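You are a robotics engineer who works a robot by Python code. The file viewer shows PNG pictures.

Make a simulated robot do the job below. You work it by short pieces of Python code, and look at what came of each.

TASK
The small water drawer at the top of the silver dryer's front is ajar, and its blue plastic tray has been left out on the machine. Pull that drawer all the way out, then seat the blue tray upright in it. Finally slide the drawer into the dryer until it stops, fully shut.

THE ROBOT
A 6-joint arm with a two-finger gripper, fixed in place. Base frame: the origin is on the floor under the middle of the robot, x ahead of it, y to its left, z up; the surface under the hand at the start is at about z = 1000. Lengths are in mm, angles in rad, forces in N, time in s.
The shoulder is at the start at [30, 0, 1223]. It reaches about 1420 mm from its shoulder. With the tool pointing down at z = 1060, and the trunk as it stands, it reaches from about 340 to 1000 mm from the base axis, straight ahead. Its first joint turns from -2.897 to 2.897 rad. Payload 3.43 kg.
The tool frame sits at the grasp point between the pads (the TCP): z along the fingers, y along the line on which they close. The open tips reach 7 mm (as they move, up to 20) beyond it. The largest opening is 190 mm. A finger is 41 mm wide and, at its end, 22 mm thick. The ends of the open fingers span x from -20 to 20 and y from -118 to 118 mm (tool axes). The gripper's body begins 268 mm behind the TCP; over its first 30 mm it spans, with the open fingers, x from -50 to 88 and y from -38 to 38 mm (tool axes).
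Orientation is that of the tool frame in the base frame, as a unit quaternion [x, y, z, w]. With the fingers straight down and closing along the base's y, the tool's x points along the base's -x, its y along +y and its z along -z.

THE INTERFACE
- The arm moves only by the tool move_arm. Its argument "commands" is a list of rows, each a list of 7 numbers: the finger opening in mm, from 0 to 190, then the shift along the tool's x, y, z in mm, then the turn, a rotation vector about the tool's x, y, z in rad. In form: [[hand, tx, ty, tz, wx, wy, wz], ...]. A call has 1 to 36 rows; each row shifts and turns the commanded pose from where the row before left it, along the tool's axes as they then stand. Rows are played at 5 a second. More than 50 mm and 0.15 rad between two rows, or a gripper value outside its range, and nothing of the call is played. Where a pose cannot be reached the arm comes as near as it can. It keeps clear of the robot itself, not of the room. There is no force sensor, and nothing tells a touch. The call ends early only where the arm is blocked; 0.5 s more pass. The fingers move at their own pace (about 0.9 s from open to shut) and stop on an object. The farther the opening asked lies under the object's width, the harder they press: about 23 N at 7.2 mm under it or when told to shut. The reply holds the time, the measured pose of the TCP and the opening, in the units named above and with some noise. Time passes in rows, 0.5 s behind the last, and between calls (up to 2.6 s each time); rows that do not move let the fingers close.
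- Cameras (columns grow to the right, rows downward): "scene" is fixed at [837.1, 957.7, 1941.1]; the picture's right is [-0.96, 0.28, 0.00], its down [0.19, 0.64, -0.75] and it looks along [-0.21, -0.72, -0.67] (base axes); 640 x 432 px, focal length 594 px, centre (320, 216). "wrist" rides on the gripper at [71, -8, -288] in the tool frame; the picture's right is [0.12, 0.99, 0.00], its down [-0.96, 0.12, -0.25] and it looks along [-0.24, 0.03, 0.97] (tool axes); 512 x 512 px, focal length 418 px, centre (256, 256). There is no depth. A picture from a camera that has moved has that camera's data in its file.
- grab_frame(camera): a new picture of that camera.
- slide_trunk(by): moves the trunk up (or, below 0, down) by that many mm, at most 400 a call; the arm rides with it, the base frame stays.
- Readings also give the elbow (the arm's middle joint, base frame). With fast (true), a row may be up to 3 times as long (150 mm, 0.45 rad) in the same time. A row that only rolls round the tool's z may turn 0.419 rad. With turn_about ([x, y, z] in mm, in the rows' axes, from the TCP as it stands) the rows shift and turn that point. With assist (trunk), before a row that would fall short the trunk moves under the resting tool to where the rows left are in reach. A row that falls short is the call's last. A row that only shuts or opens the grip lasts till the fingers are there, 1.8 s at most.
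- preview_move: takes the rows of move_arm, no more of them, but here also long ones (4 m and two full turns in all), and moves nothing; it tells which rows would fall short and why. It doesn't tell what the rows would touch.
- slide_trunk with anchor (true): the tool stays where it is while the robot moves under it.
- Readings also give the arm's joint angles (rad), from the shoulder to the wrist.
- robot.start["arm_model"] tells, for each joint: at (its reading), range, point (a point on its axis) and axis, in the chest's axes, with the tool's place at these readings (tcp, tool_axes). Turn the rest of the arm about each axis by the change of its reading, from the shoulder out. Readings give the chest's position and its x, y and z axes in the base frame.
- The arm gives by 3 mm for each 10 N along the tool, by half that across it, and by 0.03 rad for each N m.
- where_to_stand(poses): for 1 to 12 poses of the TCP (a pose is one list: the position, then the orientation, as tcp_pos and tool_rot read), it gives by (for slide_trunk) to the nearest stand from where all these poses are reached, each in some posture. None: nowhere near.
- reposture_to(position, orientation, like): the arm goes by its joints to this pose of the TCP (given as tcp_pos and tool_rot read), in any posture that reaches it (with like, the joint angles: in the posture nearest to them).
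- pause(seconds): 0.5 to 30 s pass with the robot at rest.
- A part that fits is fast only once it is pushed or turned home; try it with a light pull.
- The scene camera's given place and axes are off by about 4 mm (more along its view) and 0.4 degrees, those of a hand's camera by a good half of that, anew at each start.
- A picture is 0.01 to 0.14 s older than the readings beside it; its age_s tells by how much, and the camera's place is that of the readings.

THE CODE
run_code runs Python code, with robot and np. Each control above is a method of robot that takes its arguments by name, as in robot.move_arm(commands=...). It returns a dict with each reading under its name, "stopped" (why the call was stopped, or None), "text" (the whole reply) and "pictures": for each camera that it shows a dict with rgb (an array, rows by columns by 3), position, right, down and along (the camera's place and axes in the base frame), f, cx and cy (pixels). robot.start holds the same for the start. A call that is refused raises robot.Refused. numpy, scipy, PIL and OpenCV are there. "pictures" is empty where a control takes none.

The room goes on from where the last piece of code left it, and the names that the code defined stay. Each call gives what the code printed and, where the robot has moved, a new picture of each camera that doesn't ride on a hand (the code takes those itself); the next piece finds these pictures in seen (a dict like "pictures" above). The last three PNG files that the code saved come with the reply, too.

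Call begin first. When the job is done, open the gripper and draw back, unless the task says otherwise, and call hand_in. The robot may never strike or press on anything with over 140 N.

Request:
begin()

```text
The code runs in /workdir/runs/start0.
clock: 0.0
tcp_pos: [688.7, -49.8, 1244.7]
tool_rot: [0.0, 1.0, 0.0, 0.0]
grip_width: 189.9
joint angles: [0.073, 0.344, 0.0, 1.522, 0.0, 1.274, -0.073]
elbow: [264.6, -14.5, 1745.3]
trunk travel left (down, up): [-200.0, 240.0]
chest position: [0.3, -0.6, 1220.6]
chest axes: [[1.0, -0.0001, -0.0008], [0.0001, 1.0, 0.0], [0.0008, 0.0, 1.0]]
at 0 s; pictures: scene
```

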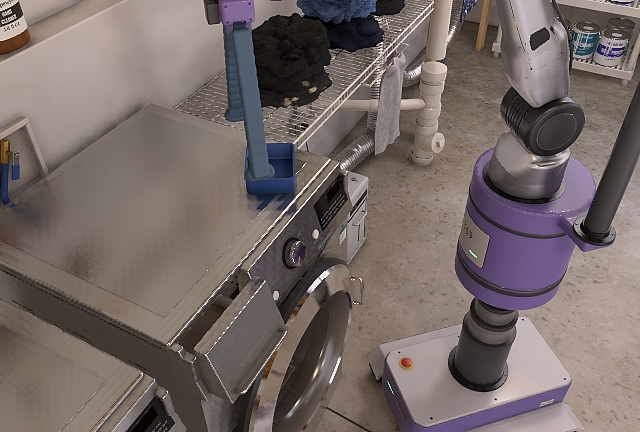

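```python
from PIL import Image
import json
print({k:(v if k!='pictures' else None) for k,v in robot.start.items()})
def save(p,name,s=2,crop=None):
    im=Image.fromarray(p['rgb'])
    if crop: im=im.crop(crop)
    im=im.resize((int(im.width*s),int(im.height*s)),Image.LANCZOS); im.save(name)
w=robot.grab_frame(camera='wrist'); print(w['text'])
pw=w['pictures']['wrist']; print({k:v for k,v in pw.items() if k!='rgb'})
ps=robot.start['pictures']['scene']; print({k:v for k,v in ps.items() if k!='rgb'})
save(pw,'w.png'); save(ps,'s.png',2.5); save(ps,'s2.png',4,(140,130,400,432))
```

```text
{'stopped': None, 'text': 'clock: 0.0\ntcp_pos: [688.7, -49.8, 1244.7]\ntool_rot: [0.0, 1.0, 0.0, 0.0]\ngrip_width: 189.9\njoint angles: [0.073, 0.344, 0.0, 1.522, 0.0, 1.274, -0.073]\nelbow: [264.6, -14.5, 1745.3]\ntrunk travel left (down, up): [-200.0, 240.0]\nchest position: [0.3, -0.6, 1220.6]\nchest axes: [[1.0, -0.0001, -0.0008], [0.0001, 1.0, 0.0], [0.0008, 0.0, 1.0]]', 'clock': 0.0, 'tcp_pos': [688.7, -49.8, 1244.7], 'tool_rot': [0.0, 1.0, 0.0, 0.0], 'grip_width': 189.9, 'joint angles': [0.073, 0.344, 0.0, 1.522, 0.0, 1.274, -0.073], 'elbow': [264.6, -14.5, 1745.3], 'trunk travel left (down, up)': [-200.0, 240.0], 'chest position': [0.3, -0.6, 1220.6], 'chest axes': [[1.0, -0.0001, -0.0008], [0.0001, 1.0, 0.0], [0.0008, 0.0, 1.0]], 'pictures': None, 'arm_model': {'at': [0.07365, 0.34453, 0.0, 1.52228, 0.0, 1.27496, -0.07365], 'range': [[-2.86234, 2.86234], [-1.46608, 2.05949], [0.0, 0.0], [0.03491, 2.56563], [-2.86234, 2.86234], [-2.00713, 2.00713], [-3.00197, 3.00197]], 'point': [[29.2, 0.0, -176.5], [29.1, 0.0, 1.5], [86.5, -4.3, 162.5], [262.9, -17.3, 523.0], [407.2, -27.9, 526.1], [686.2, -48.5, 441.0], [686.3, -48.5, 371.0]], 'axis': [[0.0008, 0.0, -1.0], [0.0736, 0.9973, 0.0001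], [0.0, 0.0, 0.0], [0.0736, 0.9973, 0.0001], [0.9542, -0.0704, -0.2909], [0.0736, 0.9973, 0.0], [0.0007, 0.0, -1.0]], 'slides': [False, False, False, False, False, False, False], 'tcp': [686.5, -48.5, 26.0], 'tool_axes': [[-1.0, 0.0, -0.0007], [0.0, 1.0, 0.0], [0.0007, 0.0, -1.0]]}}
taken
{'position': array([ 617. ,  -56.6, 1530.8]), 'right': array([-1.189e-01,  9.929e-01,  1.000e-04]), 'down': array([0.9621, 0.1152, 0.2473]), 'along': array([ 0.2455,  0.0295, -0.969 ]), 'f': 418.3, 'cx': 256.0, 'cy': 256.0, 'age_s': 0.125}
{'position': array([ 837.1,  957.7, 1941.1]), 'right': array([-0.9585,  0.285 ,  0.    ]), 'down': array([ 0.1897,  0.6378, -0.7465]), 'along': array([-0.2128, -0.7155, -0.6654]), 'f': 593.5, 'cx': 320.0, 'cy': 216.0, 'age_s': 0.125}
at 0 s; pictures: w.png, s.png, s2.png
```

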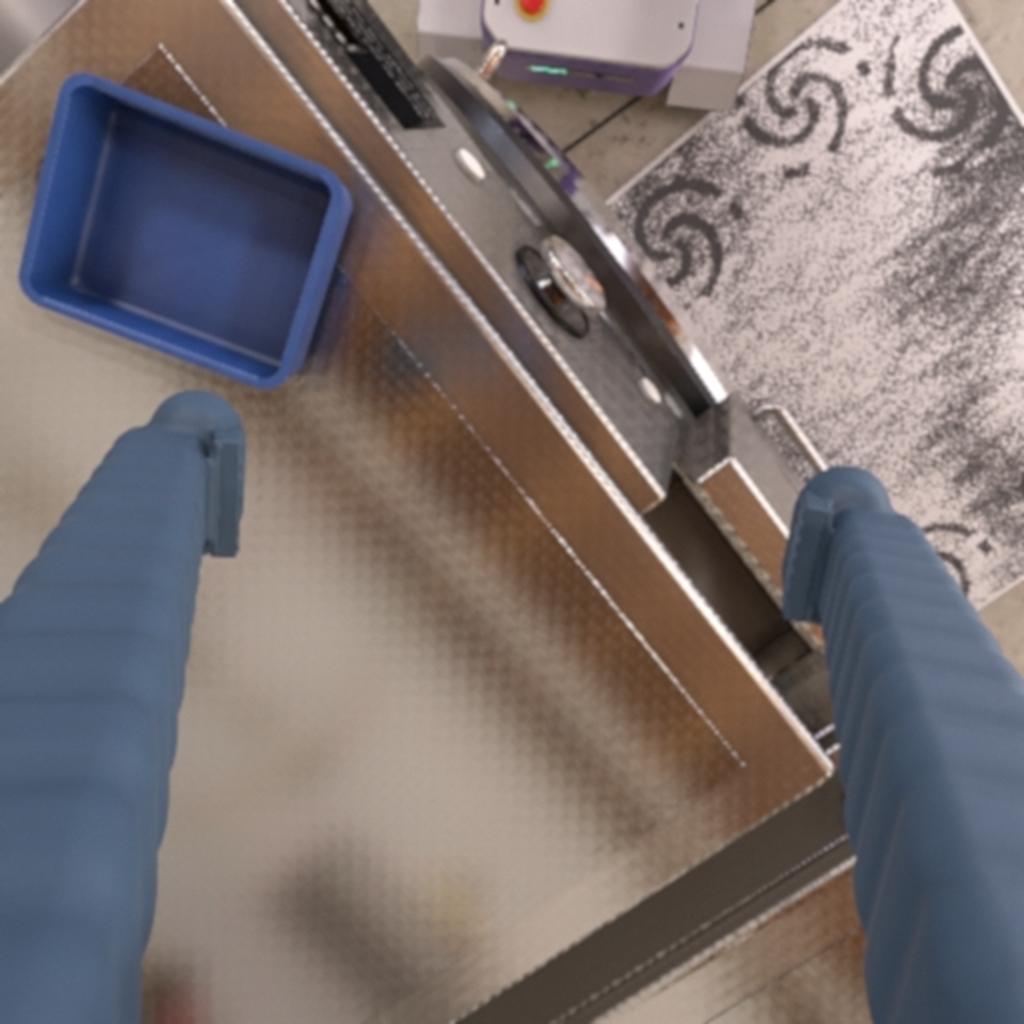

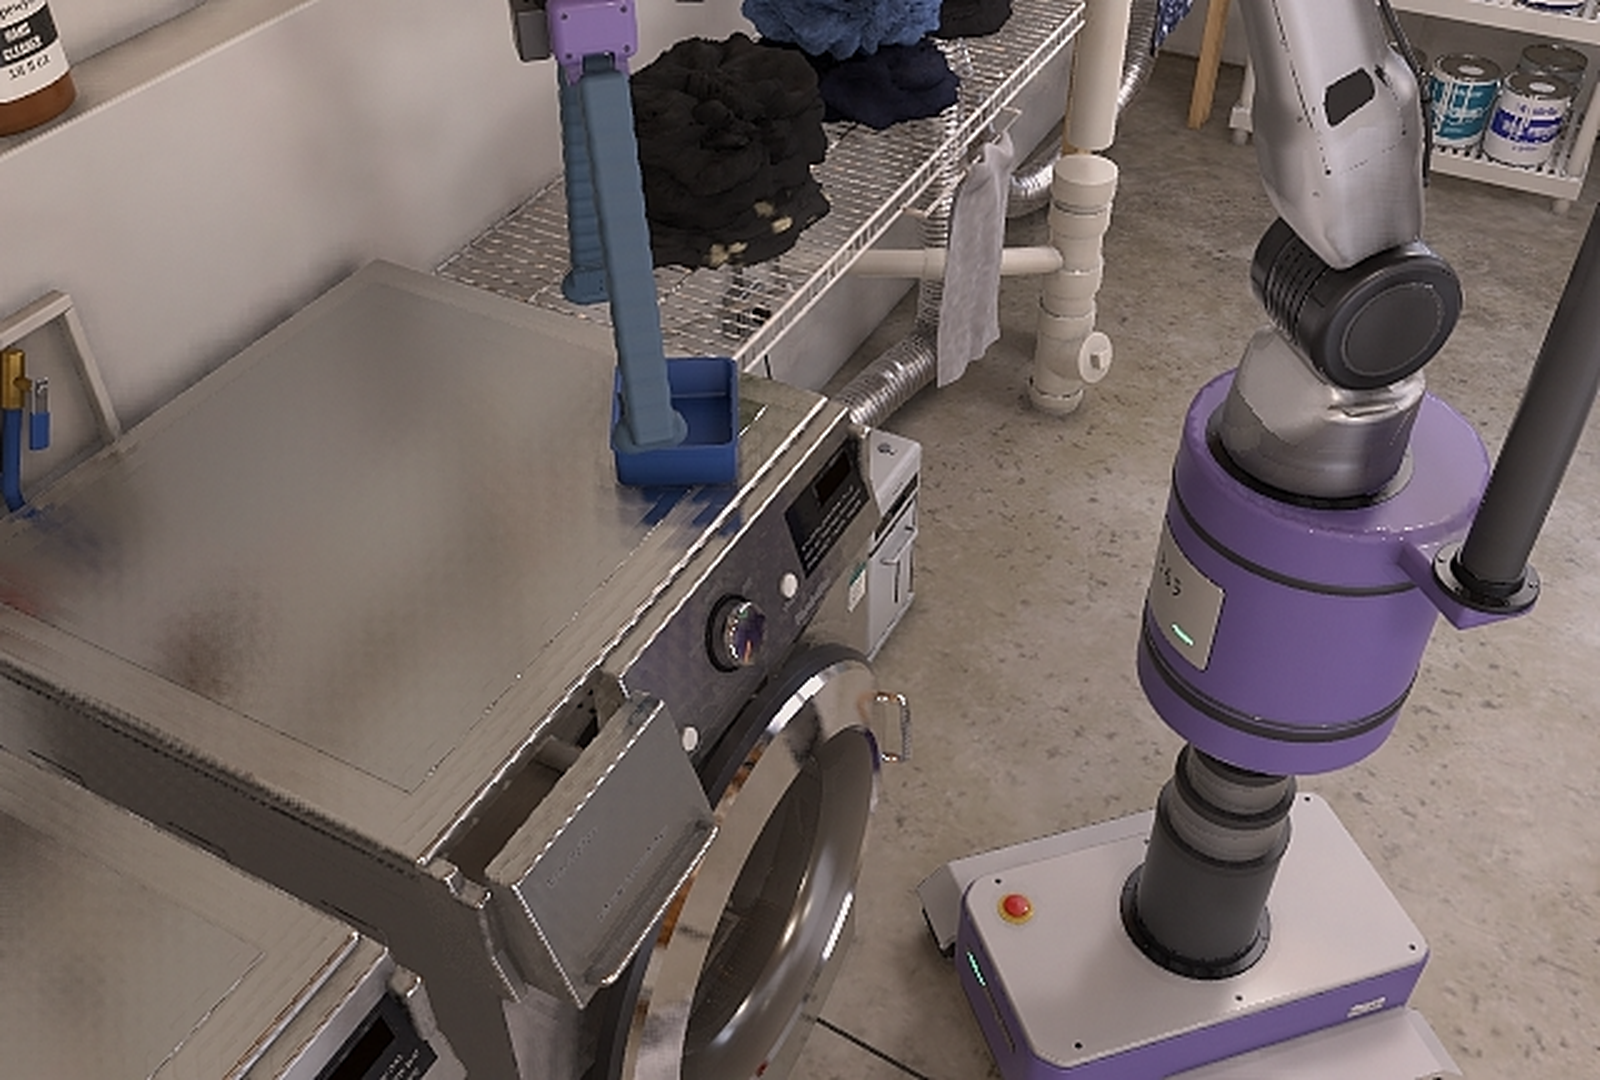

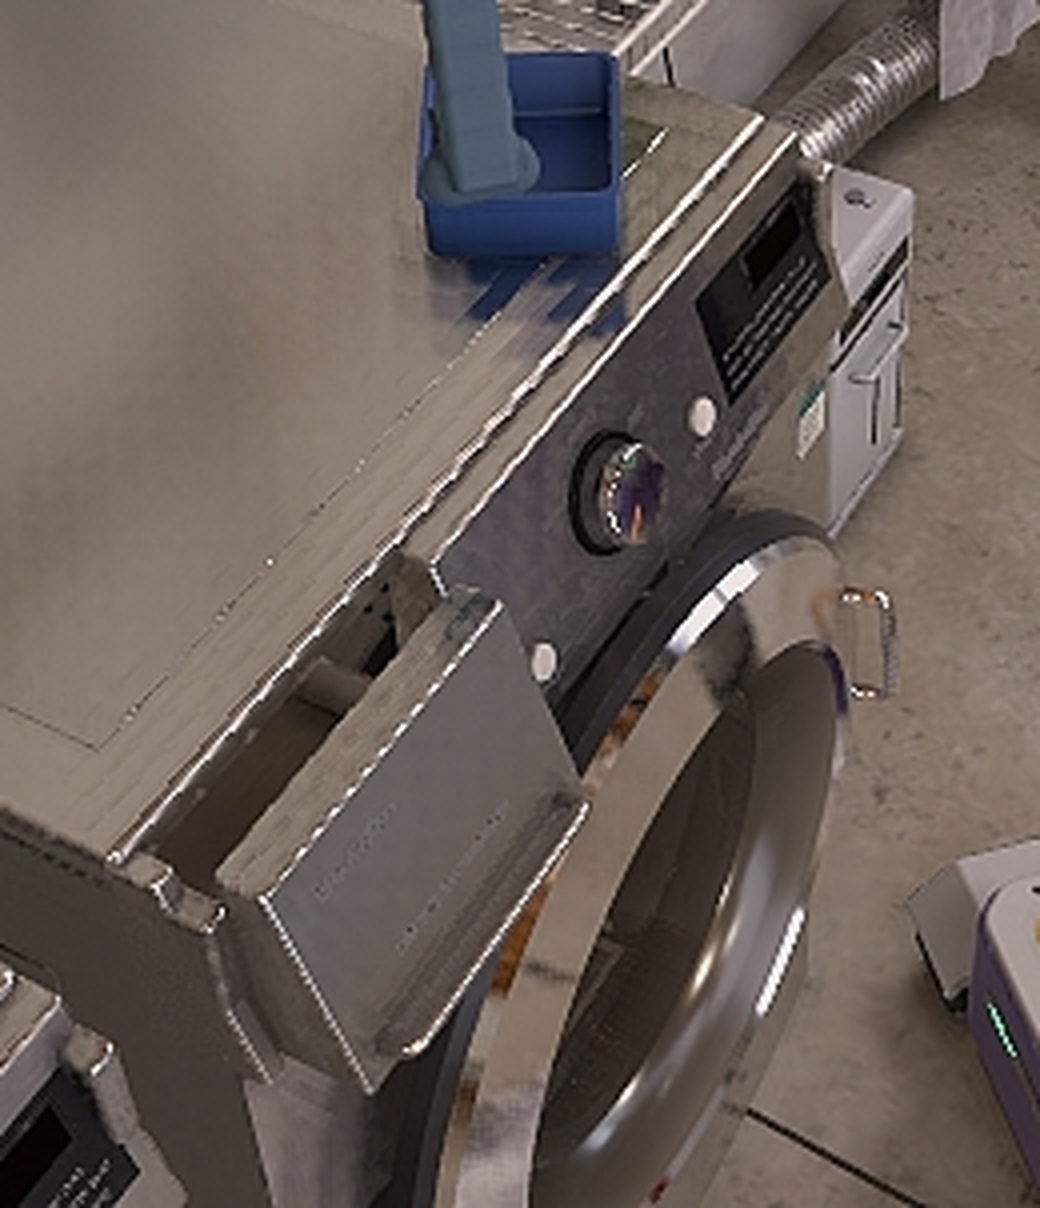

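```python
from scipy.spatial.transform import Rotation as Rot
import cv2
np.set_printoptions(precision=1,suppress=True,linewidth=150)
def ray(p,u,v):
    d=np.array(p['along'])+np.array(p['right'])*(u-p['cx'])/p['f']+np.array(p['down'])*(v-p['cy'])/p['f']
    return np.array(p['position'],float),d/np.linalg.norm(d)
def onz(p,u,v,z):
    o,d=ray(p,u,v); return o+d*(z-o[2])/d[2]
def tri(*obs):
    A=np.zeros((3,3));b=np.zeros(3);R=[]
    for p,u,v in obs:
        o,d=ray(p,u,v);M=np.eye(3)-np.outer(d,d);A+=M;b+=M@o;R.append((M,o))
    x=np.linalg.solve(A,b)
    return x,np.array([np.linalg.norm(M@(x-o)) for M,o in R])
def proj(p,X):
    d=np.array(X,float)-p['position']; z=d@p['along']
    return np.array([p['cx']+p['f']*(d@p['right'])/z,p['cy']+p['f']*(d@p['down'])/z])
pw0=pw;ps0=ps
for n,a,b in [('corner',(832,770),(420,862)),('in1',(745,768),(412,793)),('in2',(162,45),(765,405)),('drawer top front far',(733,459),(663,702)),('panel corner',(664,497),(620,678)),('btn',(652,390),(690,739)),('btn2',(471,163),(789,585))]:
    print(n,*tri((pw,a[0]/2-.25,a[1]/2-.25),(ps,b[0]/2.5-.3,b[1]/2.5-.3)))
```

```text
corner [920.  211.7 990.7] [2.6 2.6]
in1 [920.2 146.5 997.6] [1. 1.]
in2 [ 505.8 -273.1 1000. ] [4.9 4.9]
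drawer top front far [703.3  99.4 987.8] [2.1 2.1]
panel corner [733.7  59.1 985.7] [1.3 1.3]
btn [674.3  57.6 883.3] [2.7 2.7]
btn2 [532.4 -96.8 903.2] [3.5 3.5]
at 0 s; pictures: none, as the robot has not moved
```

```python
S={'pos':np.array(robot.start['tcp_pos'],float),'rot':Rot.from_quat(robot.start['tool_rot']),'grip':190.,'last':robot.start}
def Rdown(yaw): return Rot.from_euler('z',yaw,degrees=True)*Rot.from_quat([0,1,0,0])
def rows_to(p0,R0,p1,R1,g,step=40,astep=0.12):
    rv=(R0.inv()*R1).as_rotvec()
    n=int(max(1,np.ceil(np.linalg.norm(p1-p0)/step),np.ceil(np.linalg.norm(rv)/astep)))
    rows=[];R=R0
    for i in range(n):
        t=R.inv().apply((p1-p0)/n); rows.append([float(g),*map(float,t),*map(float,rv/n)]); R=R*Rot.from_rotvec(rv/n)
    return rows
def report(r):
    S['last']=r
    e=np.array(r['tcp_pos'])-S['pos']; er=(S['rot'].inv()*Rot.from_quat(r['tool_rot'])).as_rotvec()
    print('t',r['clock'],'tcp',r['tcp_pos'],'err',e,'rerr(mrad)',er*1000,'grip',r['grip_width'],'stopped',r['stopped'],'j',r['joint angles'])
def go(p=None,R=None,g=None,step=40,astep=0.12,prev=True,wait=0):
    p=S['pos'].copy() if p is None else np.array(p,float); R=S['rot'] if R is None else R; g=S['grip'] if g is None else g
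    rows=rows_to(S['pos'],S['rot'],p,R,g,step,astep)+[[float(g),0,0,0,0,0,0]]*wait
    for i in range(0,len(rows),36):
        r=robot.move_arm(commands=rows[i:i+36])
        if r['stopped']: break
    S['pos']=p;S['rot']=R;S['grip']=g
    report(r)
    if r['stopped']:
        print(r['text']); S['pos']=np.array(r['tcp_pos']);S['rot']=Rot.from_quat(r['tool_rot']); raise RuntimeError('stopped')
    return r
def preview(p,R):
    rows=rows_to(S['pos'],S['rot'],np.array(p,float),R,S['grip'],100,0.3)
    print(robot.preview_move(commands=rows)['text'])
def wr(name=None,s=2):
    p=robot.grab_frame(camera='wrist')['pictures']['wrist']
    if name: save(p,name,s)
    return p
def sc(name=None,s=2.5,crop=None):
    p=robot.grab_frame(camera='scene')['pictures']['scene']
    if name: save(p,name,s,crop)
    return p
preview([800,200,1200],Rdown(45))
r=go([800,200,1200],Rdown(45))
print(r['text'])
p1=wr('w.png')
```

```text
every row is in reach
t 2.6 tcp [798.9, 202.7, 1201.2] err [-1.1  2.7  1.2] rerr(mrad) [ 0.8 -1.8  1.4] grip 189.9 stopped None j [-0.258, 0.611, 0.0, 1.173, 0.002, 1.356, -0.529]
clock: 2.6
tcp_pos: [798.9, 202.7, 1201.2]
tool_rot: [-0.382, 0.924, 0.0, 0.001]
grip_width: 189.9
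joint angles: [-0.258, 0.611, 0.0, 1.173, 0.002, 1.356, -0.529]
elbow: [382.1, 92.3, 1665.4]
joints allow a turn about the tool's z of: [3.491, -2.443]
trunk travel left (down, up): [-200.0, 240.0]
chest position: [0.5, -0.5, 1220.6]
chest axes: [[1.0, -0.0001, -0.0009], [0.0001, 1.0, -0.0001], [0.0009, 0.0001, 1.0]]
at 3 s; pictures: scene, w.png
```

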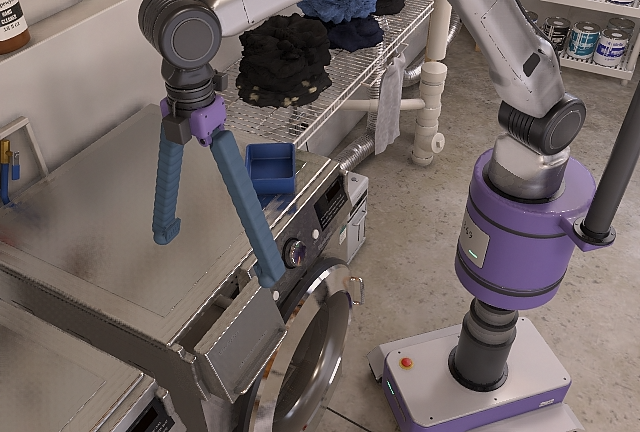

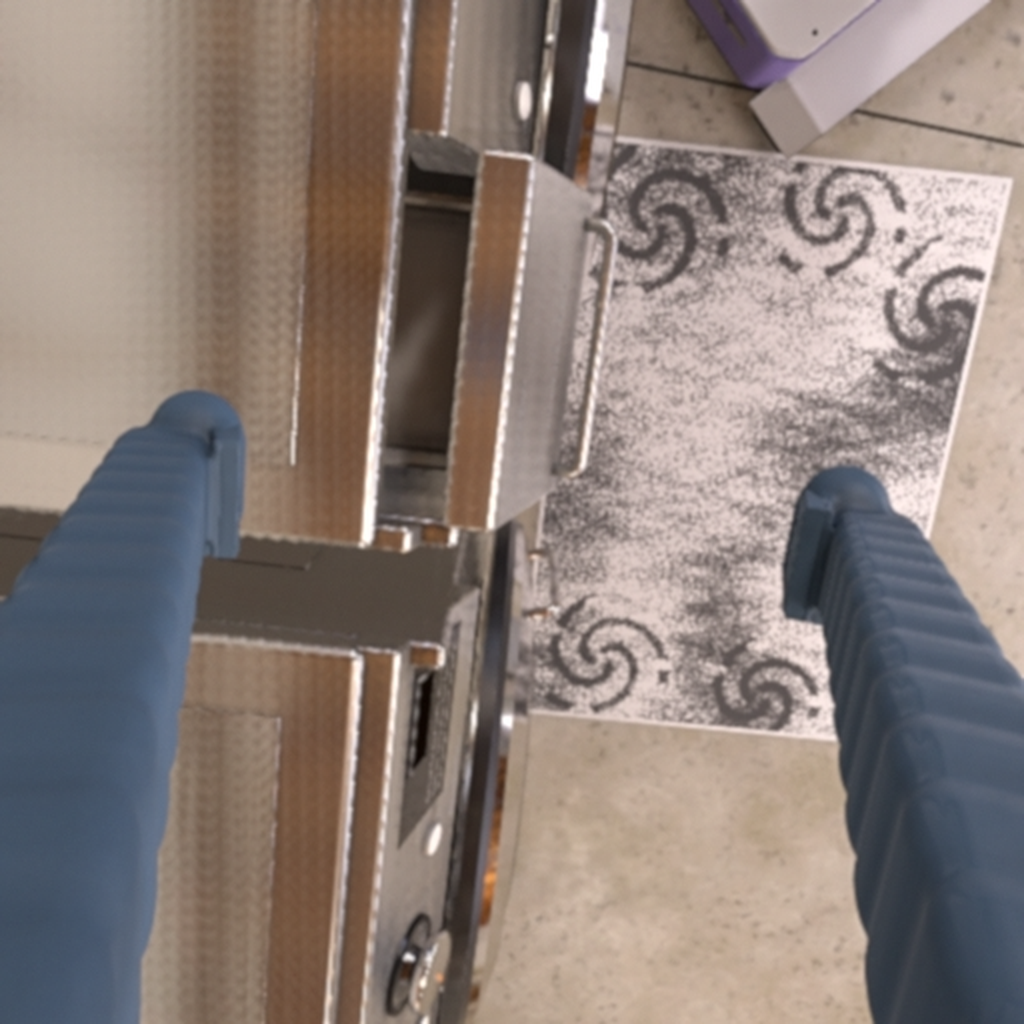

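```python
r=go([720,300,1120],Rdown(45),wait=2)
p2=wr('w2.png')
r=go([850,190,1120],Rdown(45),wait=2)
p3=wr('w3.png')
```

```text
t 4.0 tcp [718.5, 301.1, 1122.1] err [-1.5  1.1  2.1] rerr(mrad) [ 4.5 -0.3  1.4] grip 189.9 stopped None j [-0.414, 0.56, 0.0, 1.452, -0.003, 1.127, -0.37]
t 5.8 tcp [848.5, 190.5, 1122.3] err [-1.5  0.5  2.3] rerr(mrad) [ 0.   0.  -2.3] grip 189.9 stopped None j [-0.229, 0.73, 0.0, 1.126, 0.002, 1.285, -0.559]
at 6 s; pictures: scene, w2.png, w3.png
```

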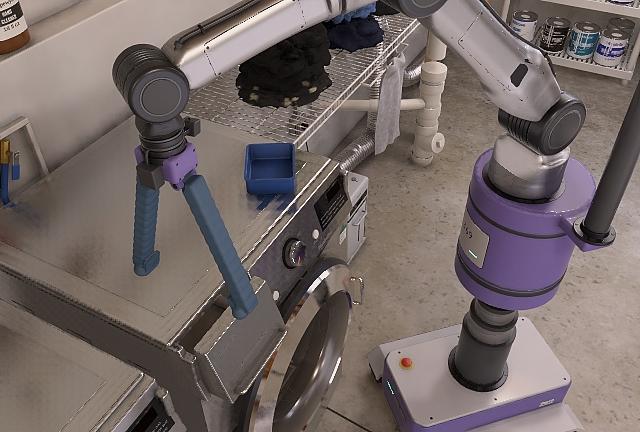

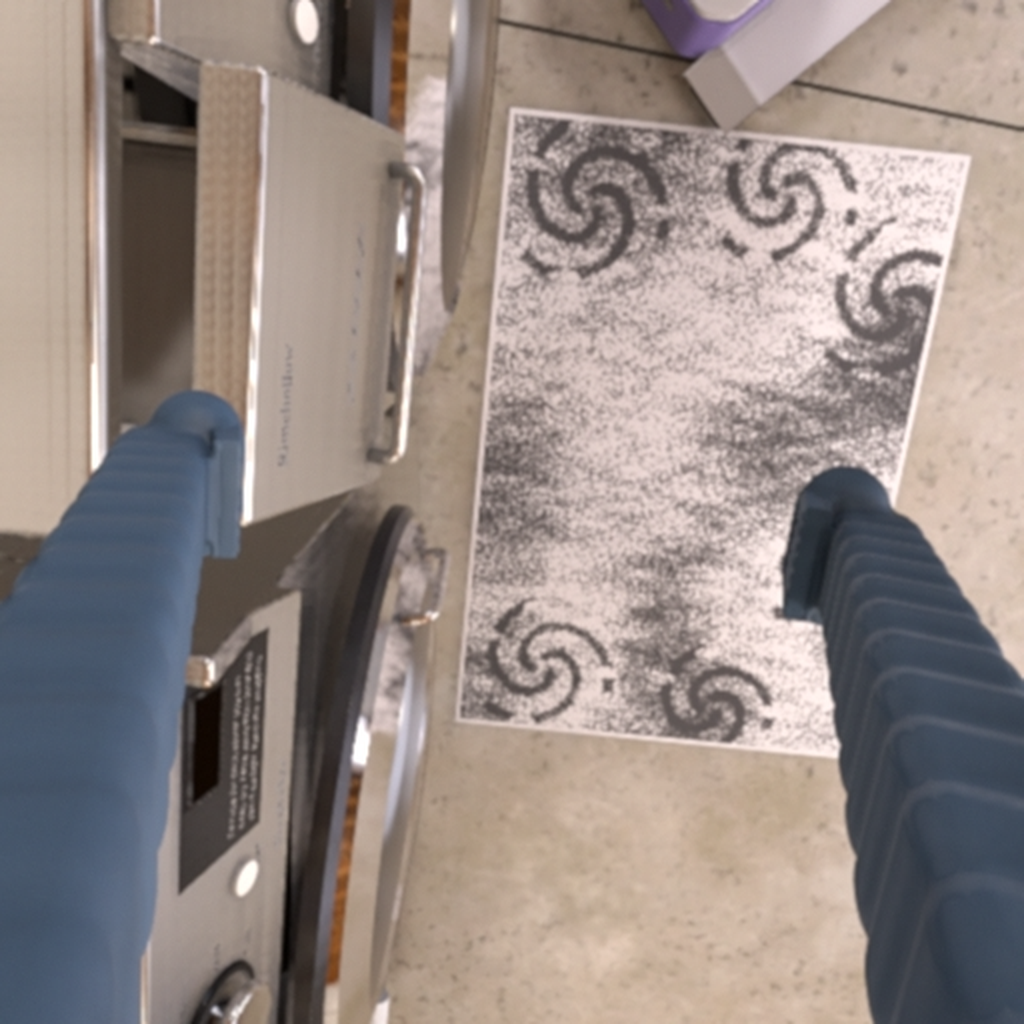

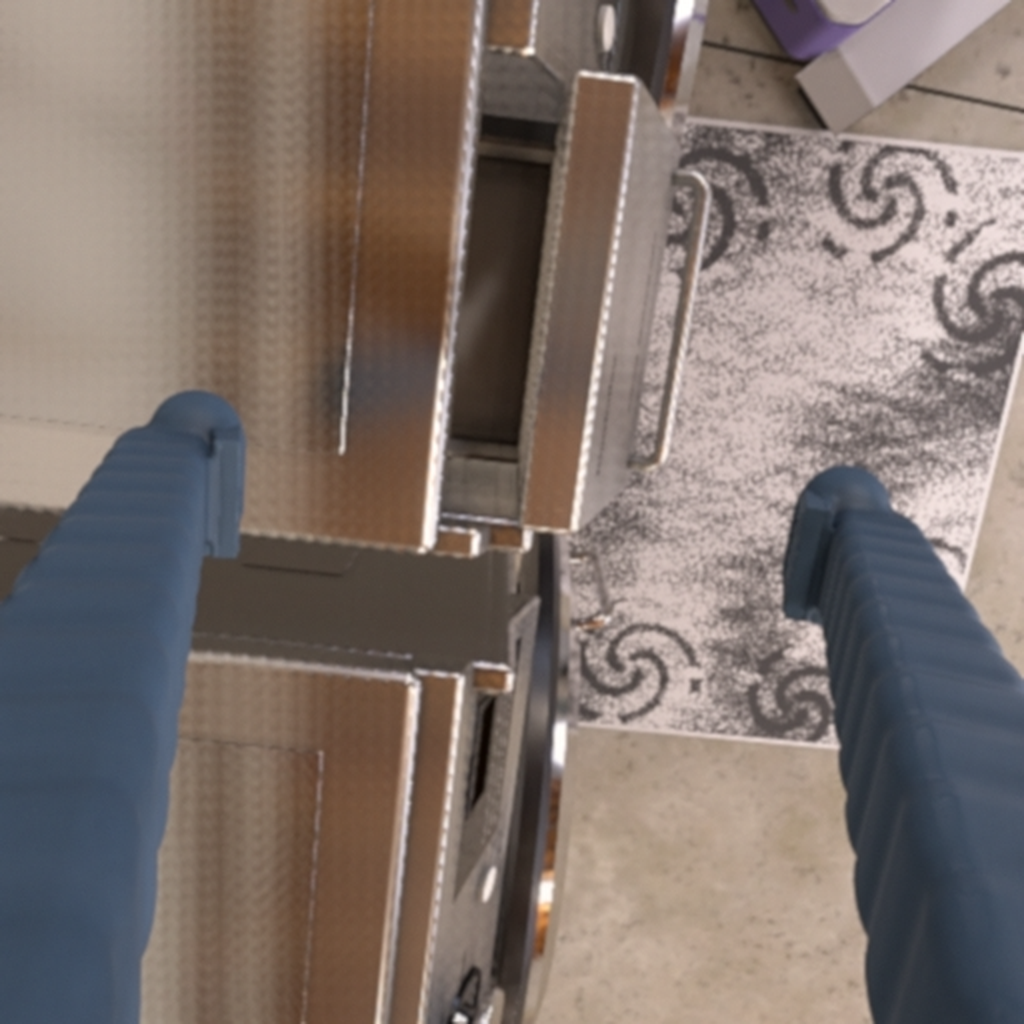

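```python
def W(p,u,v): return (p,u/2-.25,v/2-.25)
def SC(p,u,v,s=2.5): return (p,(u+.5)/s-.5,(v+.5)/s-.5)
yaw=45.
def setyaw(y):
    global yaw,Av,Nv,RD
    yaw=y;c,s=np.cos(np.radians(y)),np.sin(np.radians(y))
    Av=np.array([c,s,0]);Nv=np.array([-s,c,0]);RD=np.array([Av,Nv,[0,0,1]])
setyaw(45)
def D(X): return RD@np.array(X,float)
def B(a,n,z): return RD.T@np.array([a,n,z],float)
def T(name,*obs):
    x,e=tri(*obs); print(name,x,'anz',D(x),'res',e); return x
T('top front far',W(p1,532,155),W(p2,265,69),W(p3,635,78))
T('top front near',W(p1,493,530),W(p2,247,524),W(p3,575,531))
T('top back far',W(p1,483,152),W(p2,202,63),W(p3,579,73))
T('top back near',W(p1,449,526),W(p3,523,527))
T('panel corner',W(p1,445,135),W(p2,156,41),W(p3,530,52))
T('handle far',W(p1,608,227),W(p2,416,175),W(p3,702,180))
T('handle near',W(p1,582,471),W(p2,398,457),W(p3,659,462))
T('handle far root',W(p1,586,224),W(p2,392,170),W(p3,674,176))
T('handle near root',W(p1,556,470),W(p2,371,455),W(p3,632,463))
T('inner line corner',W(p1,293,464),W(p3,342,453),W(pw0,745,768))
T('dryer corner',W(p1,367,543),W(p3,427,549),W(pw0,832,770))
T('btn',W(p1,524,100),W(p2,306,20),W(p3,607,28))
T('bottom far',W(p2,404,134),SC(ps0,716,826))
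T('bottom near',W(p2,375,482),SC(ps0,581,1008))
```

```text
top front far [698.3  92.2 985. ] anz [ 559.  -428.6  985. ] res [0.7 0.3 0.6]
top front near [849.8 247.2 990.5] anz [ 775.7 -426.1  990.5] res [1.1 0.3 0.9]
top back far [718.9  75.3 991.8] anz [ 561.6 -455.1  991.8] res [0.4 0.5 0.3]
top back near [873.5 232.9 969.7] anz [ 782.4 -452.9  969.7] res [0.1 0.1]
panel corner [729.9  54.2 987.1] anz [ 554.4 -477.8  987.1] res [1.1 0.9 0.8]
handle far [672.9 150.6 876.1] anz [ 582.3 -369.3  876.1] res [0.4 0.6 0.2]
handle near [791.5 275.4 875.1] anz [ 754.4 -364.9  875.1] res [2.  0.5 1.5]
handle far root [682.8 138.8 869.3] anz [ 581.  -384.7  869.3] res [0.5 0.1 0.4]
handle near root [805.6 264.1 873.5] anz [ 756.4 -382.9  873.5] res [0.8 1.  0.9]
inner line corner [ 912.1  141.3 1010.7] anz [ 744.9 -545.  1010.7] res [0.6 1.1 0.5]
dryer corner [ 912.2  205.5 1001.9] anz [ 790.3 -499.7 1001.9] res [0.6 1.8 1.6]
btn [669.9  51.2 882.3] anz [ 509.9 -437.5  882.3] res [0.7 0.6 0.6]
bottom far [666.5 117.3 824. ] anz [ 554.2 -388.4  824. ] res [2.8 2.8]
bottom near [823.  280.1 844.8] anz [ 780.  -383.9  844.8] res [0.6 0.6]
at 6 s; pictures: none, as the robot has not moved
```

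```python
def head(p,a,b,z):
    x0=onz(*W(p,*a),z);x1=onz(*W(p,*b),z);d=x1-x0
    print(round(np.degrees(np.arctan2(d[1],d[0])),2),D(x0),D(x1))
head(p1,(409,2),(368,538),1000);head(p3,(477,2),(429,540),1000);head(p1,(531,160),(492,525),988);head(p3,(634,85),(575,525),988);head(p2,(264,75),(247,520),988)
head(pw0,(226,0),(828,768),1000);head(pw0,(162,45),(745,768),1000)
r=go(B(668,-437,1080),Rdown(45.5),g=56,wait=4)
p4=wr('w.png'); s4=sc('s.png',4,(120,100,330,420))
```

```text
45.21 [ 495.8 -500.6 1000. ] [ 787.1 -499.5 1000. ]
45.67 [ 541.4 -503.8 1000. ] [ 786.8 -500.9 1000. ]
45.62 [ 562.2 -428.1  988. ] [ 773.4 -425.9  988. ]
45.65 [ 562.8 -429.5  988. ] [ 773.1 -427.1  988. ]
45.28 [ 562.  -428.2  988. ] [ 774.3 -427.2  988. ]
45.26 [ 167.1 -502.4 1000. ] [ 788.5 -499.6 1000. ]
45.11 [ 161.3 -547.  1000. ] [ 752.  -545.9 1000. ]
t 7.3 tcp [778.6, 166.2, 1081.3] err [-2.8  2.9  1.3] rerr(mrad) [-0.8  1.8  1.2] grip 56.6 stopped None j [-0.218, 0.618, 0.0, 1.442, -0.002, 1.084, -0.574]
at 7 s; pictures: scene, w.png, s.png
```

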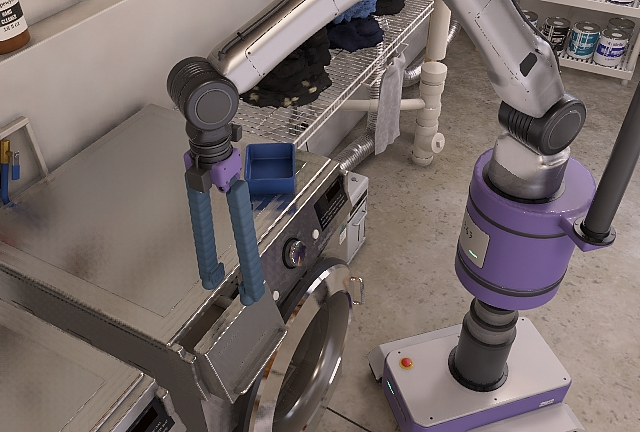

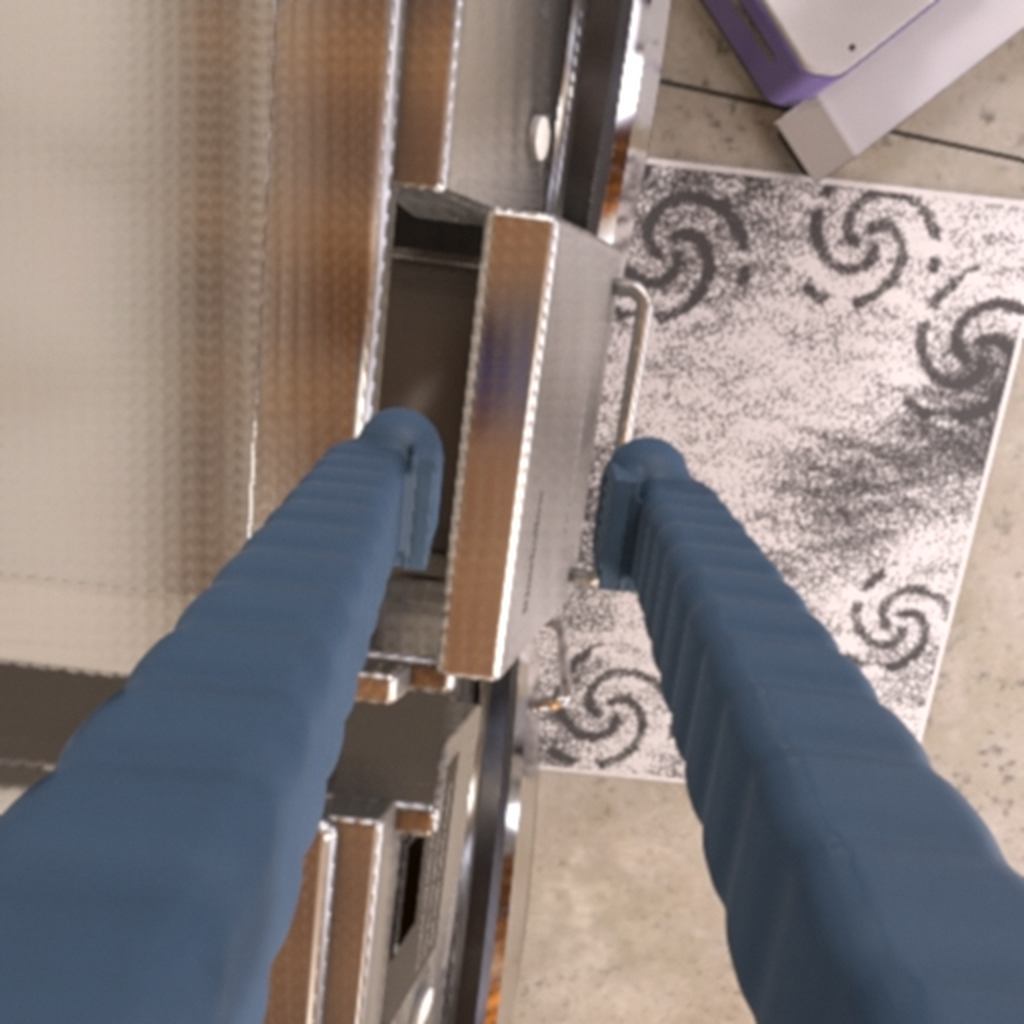

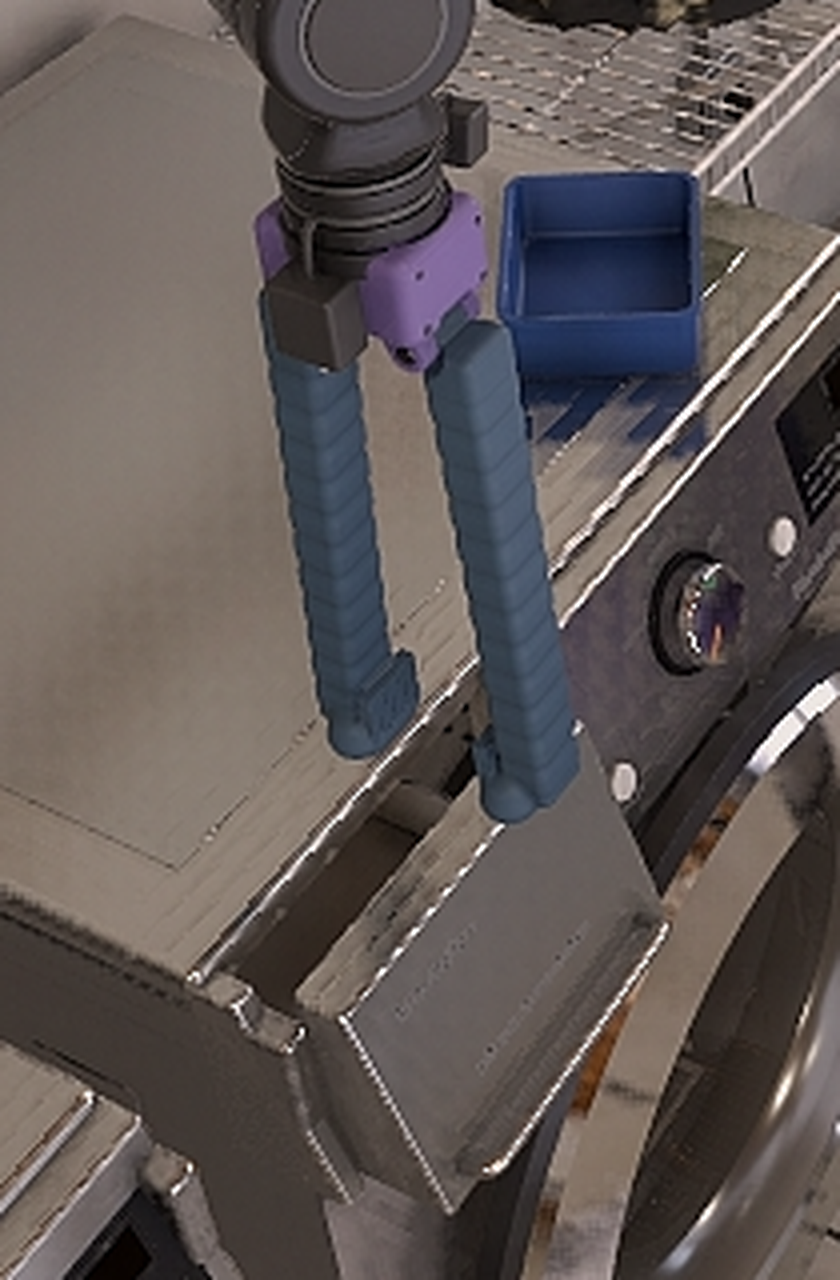

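```python
def T2(name,*obs):
    x,e=tri(*obs); print(name,'anz',D(x),'res',e); return x
setyaw(45.3)
T2('top front far',W(p1,532,155),W(p2,265,69),W(p3,635,78),W(p4,556,217))
T2('top back far',W(p1,483,152),W(p2,202,63),W(p3,579,73),W(p4,491,210))
T2('top front near',W(p1,493,530),W(p2,247,524),W(p3,575,531),W(p4,498,679))
T2('top back near',W(p1,449,526),W(p3,523,527),W(p4,443,675))
T2('panel corner',W(p1,445,135),W(p2,156,41),W(p3,530,52),W(p4,443,190))
T2('dryer corner',W(p1,367,543),W(p3,427,549),W(pw0,832,770))
def report(r):
    S['last']=r
    e=np.array(r['tcp_pos'])-S['pos']; er=(S['rot'].inv()*Rot.from_quat(r['tool_rot'])).as_rotvec()
    print('t',r['clock'],'anz',D(r['tcp_pos']),'err anz',D(e),'rerr(mrad)',er*1000,'grip',r['grip_width'],'stopped',r['stopped'])
r=go(B(666,-442,1025),Rdown(yaw),g=50,step=20,wait=2)
p5=wr('w.png'); s5=sc('s.png',4,(120,100,330,420))
```

```text
top front far anz [ 557.2 -431.3  986.2] res [0.5 0.4 0.9 0.8]
top back far anz [ 559.  -458.3  991.2] res [0.6 0.4 0.2 0.5]
top front near anz [ 773.4 -430.1  991.1] res [1.1 0.2 0.9 0.2]
top back near anz [ 774.4 -457.   990.8] res [1.  1.  0.5]
panel corner anz [ 552.4 -480.4  988.1] res [0.8 1.1 1.  0.8]
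dryer corner anz [ 787.7 -503.8 1001.9] res [0.6 1.8 1.6]
t 8.5 anz [ 667.5 -438.8 1026.9] err anz [1.5 3.2 1.9] rerr(mrad) [-1.5  3.7 -2.3] grip 50.5 stopped None
at 8 s; pictures: scene, w.png, s.png
```

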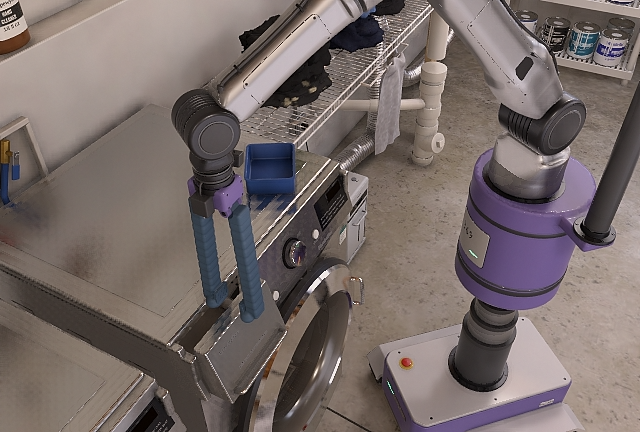

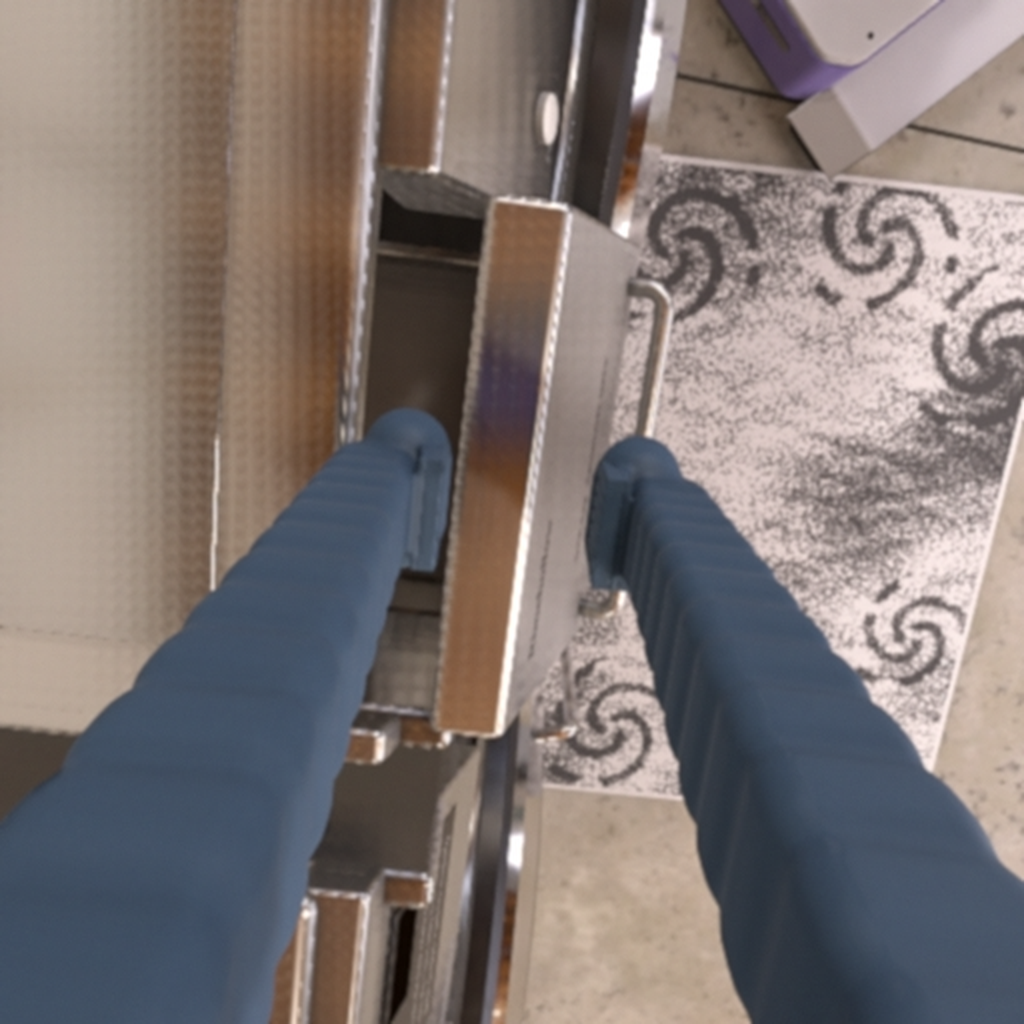

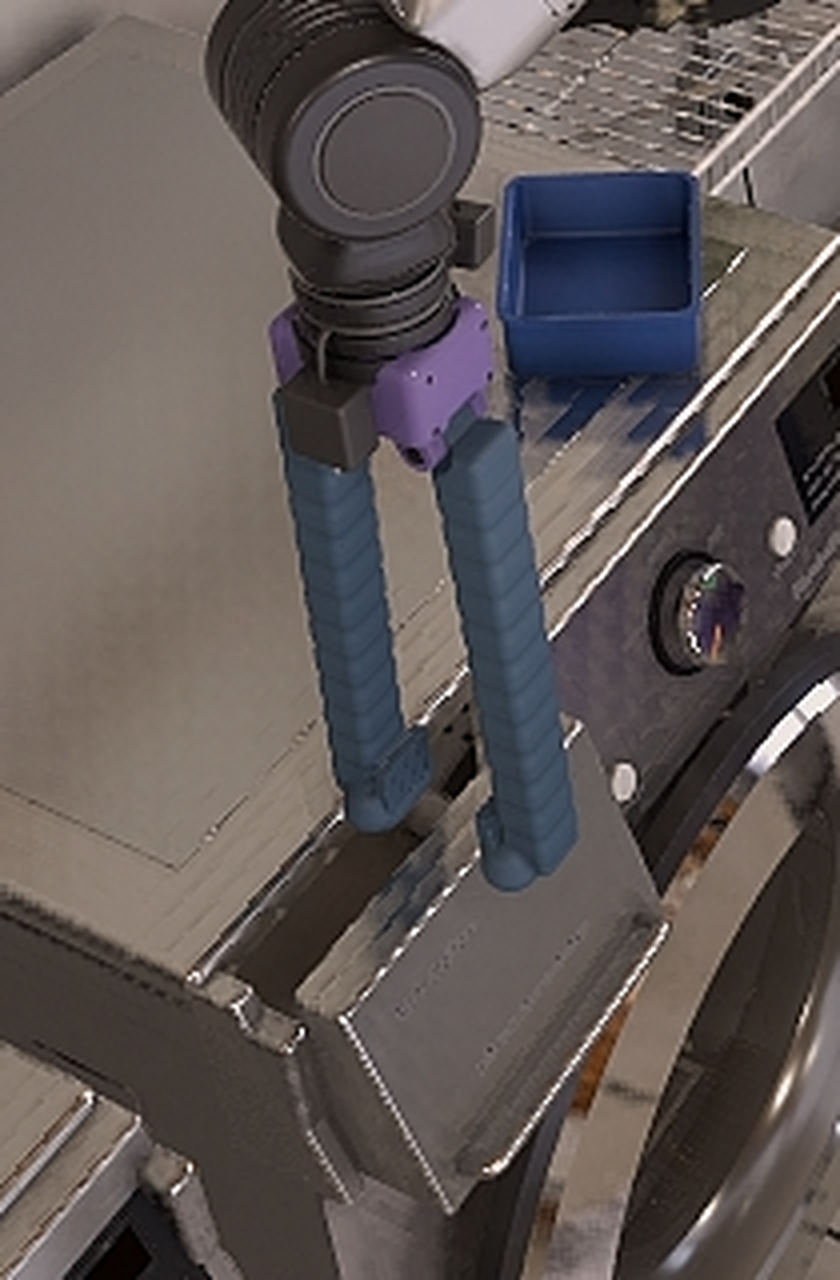

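```python
r=go(B(666,-442,1000),step=8,wait=1)
r=go(B(666,-442,985),step=6,wait=1)
r=go(B(666,-442,972),step=6,wait=1)
p6=wr('w.png'); s6=sc('s.png',4,(120,100,330,420))
```

```text
t 9.5 anz [ 664.2 -438.5 1002.3] err anz [-1.8  3.5  2.3] rerr(mrad) [-1.5  3.7 -2.3] grip 50.5 stopped None
t 10.4 anz [ 665.1 -440.2  988.4] err anz [-0.9  1.8  3.4] rerr(mrad) [-1.5  3.7 -2.3] grip 50.5 stopped None
t 11.5 anz [ 666.1 -439.5  974.2] err anz [0.1 2.5 2.2] rerr(mrad) [-1.5  3.7 -2.3] grip 50.5 stopped None
at 11 s; pictures: scene, w.png, s.png
```

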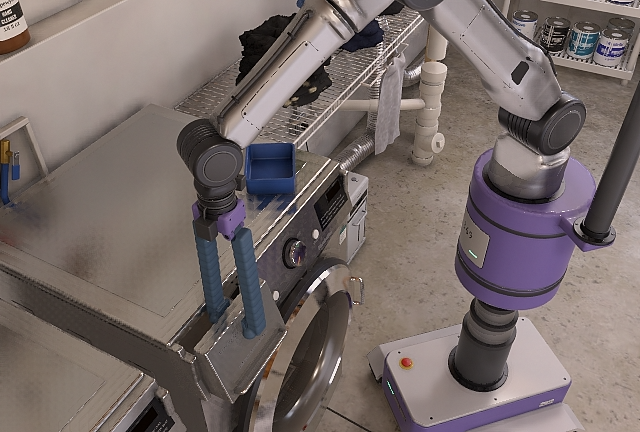

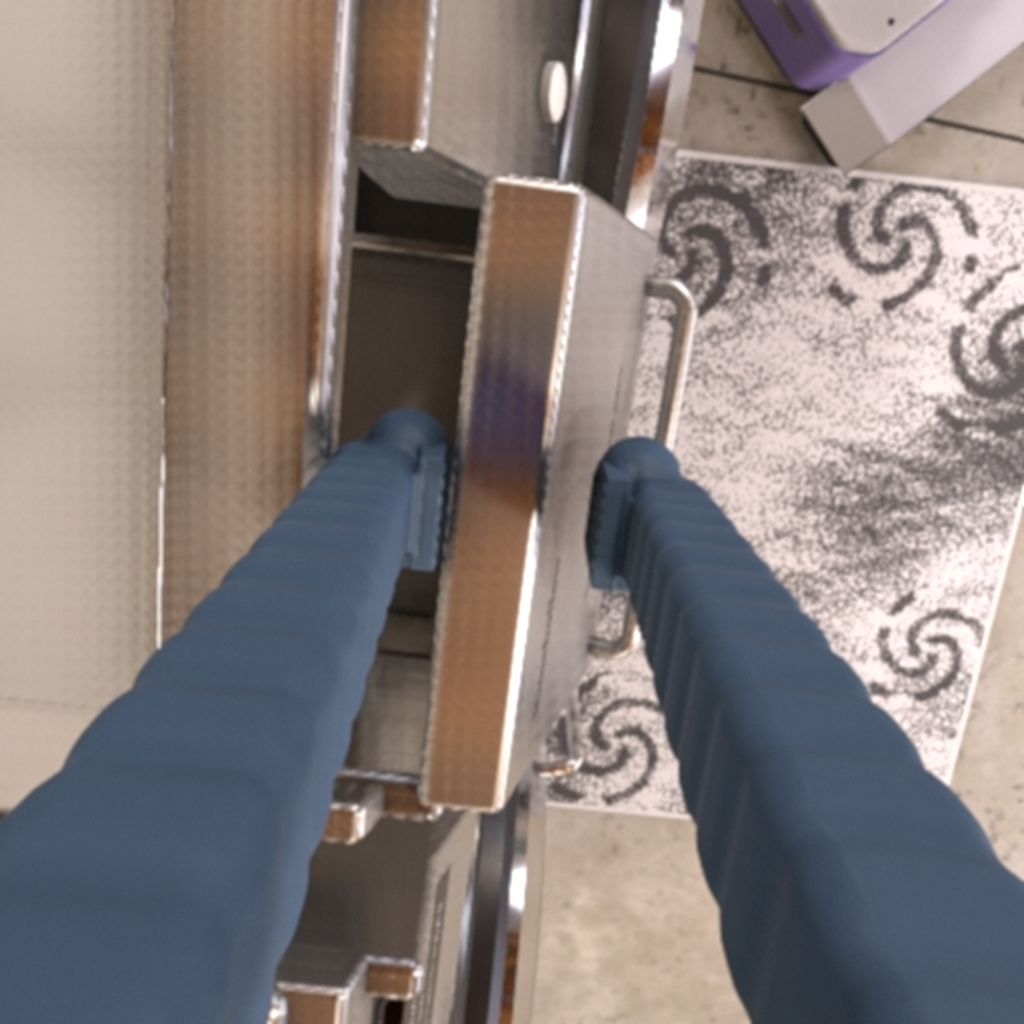

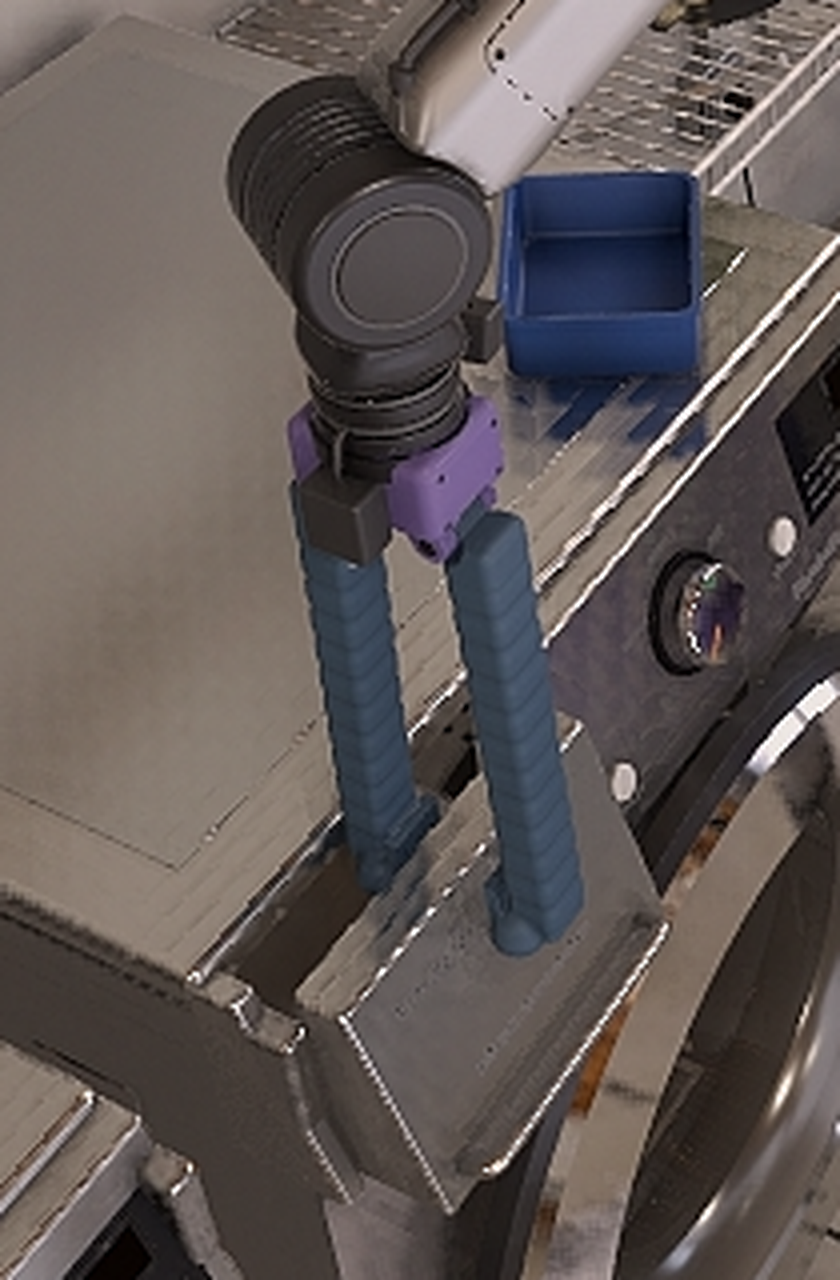

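```python
r=go(g=38,wait=2)
r=go(g=22,wait=3)
def pull(nsteps,d,thr=3.5,base=2.5):
    for i in range(nsteps):
        r=go(S['pos']+Nv*d,step=abs(d)/2+.01)
        e=D(np.array(r['tcp_pos'])-S['pos'])
        if abs(e[1]-base)>thr or abs(r['grip_width']-g0)>3: print('resistance');break
g0=r['grip_width']
pull(5,8)
p7=wr('w.png'); s7=sc('s.png',4,(120,100,380,432))
```

```text
t 12.4 anz [ 666.  -440.7  972.8] err anz [-0.   1.3  0.8] rerr(mrad) [-1.5  3.7 -2.3] grip 40.5 stopped None
t 13.6 anz [ 665.9 -440.2  972.8] err anz [-0.1  1.8  0.8] rerr(mrad) [-2.3  5.5  0.3] grip 40.5 stopped None
t 14.5 anz [ 665.4 -432.1  973.7] err anz [-0.6  1.9  1.7] rerr(mrad) [-3.4  2.9  0.3] grip 40.5 stopped None
t 15.2 anz [ 665.4 -423.4  973.9] err anz [-0.6  2.6  1.9] rerr(mrad) [-3.4  2.9  0.3] grip 40.5 stopped None
t 16.0 anz [ 666.4 -416.8  974. ] err anz [0.4 1.2 2. ] rerr(mrad) [-3.4  2.9  0.3] grip 40.5 stopped None
t 16.7 anz [ 665.9 -408.2  974.5] err anz [-0.1  1.8  2.5] rerr(mrad) [-6.   4.   0.3] grip 40.0 stopped None
t 17.5 anz [ 665.3 -401.7  974.2] err anz [-0.7  0.3  2.2] rerr(mrad) [-6.   4.   0.3] grip 40.0 stopped None
at 18 s; pictures: scene, w.png, s.png
```

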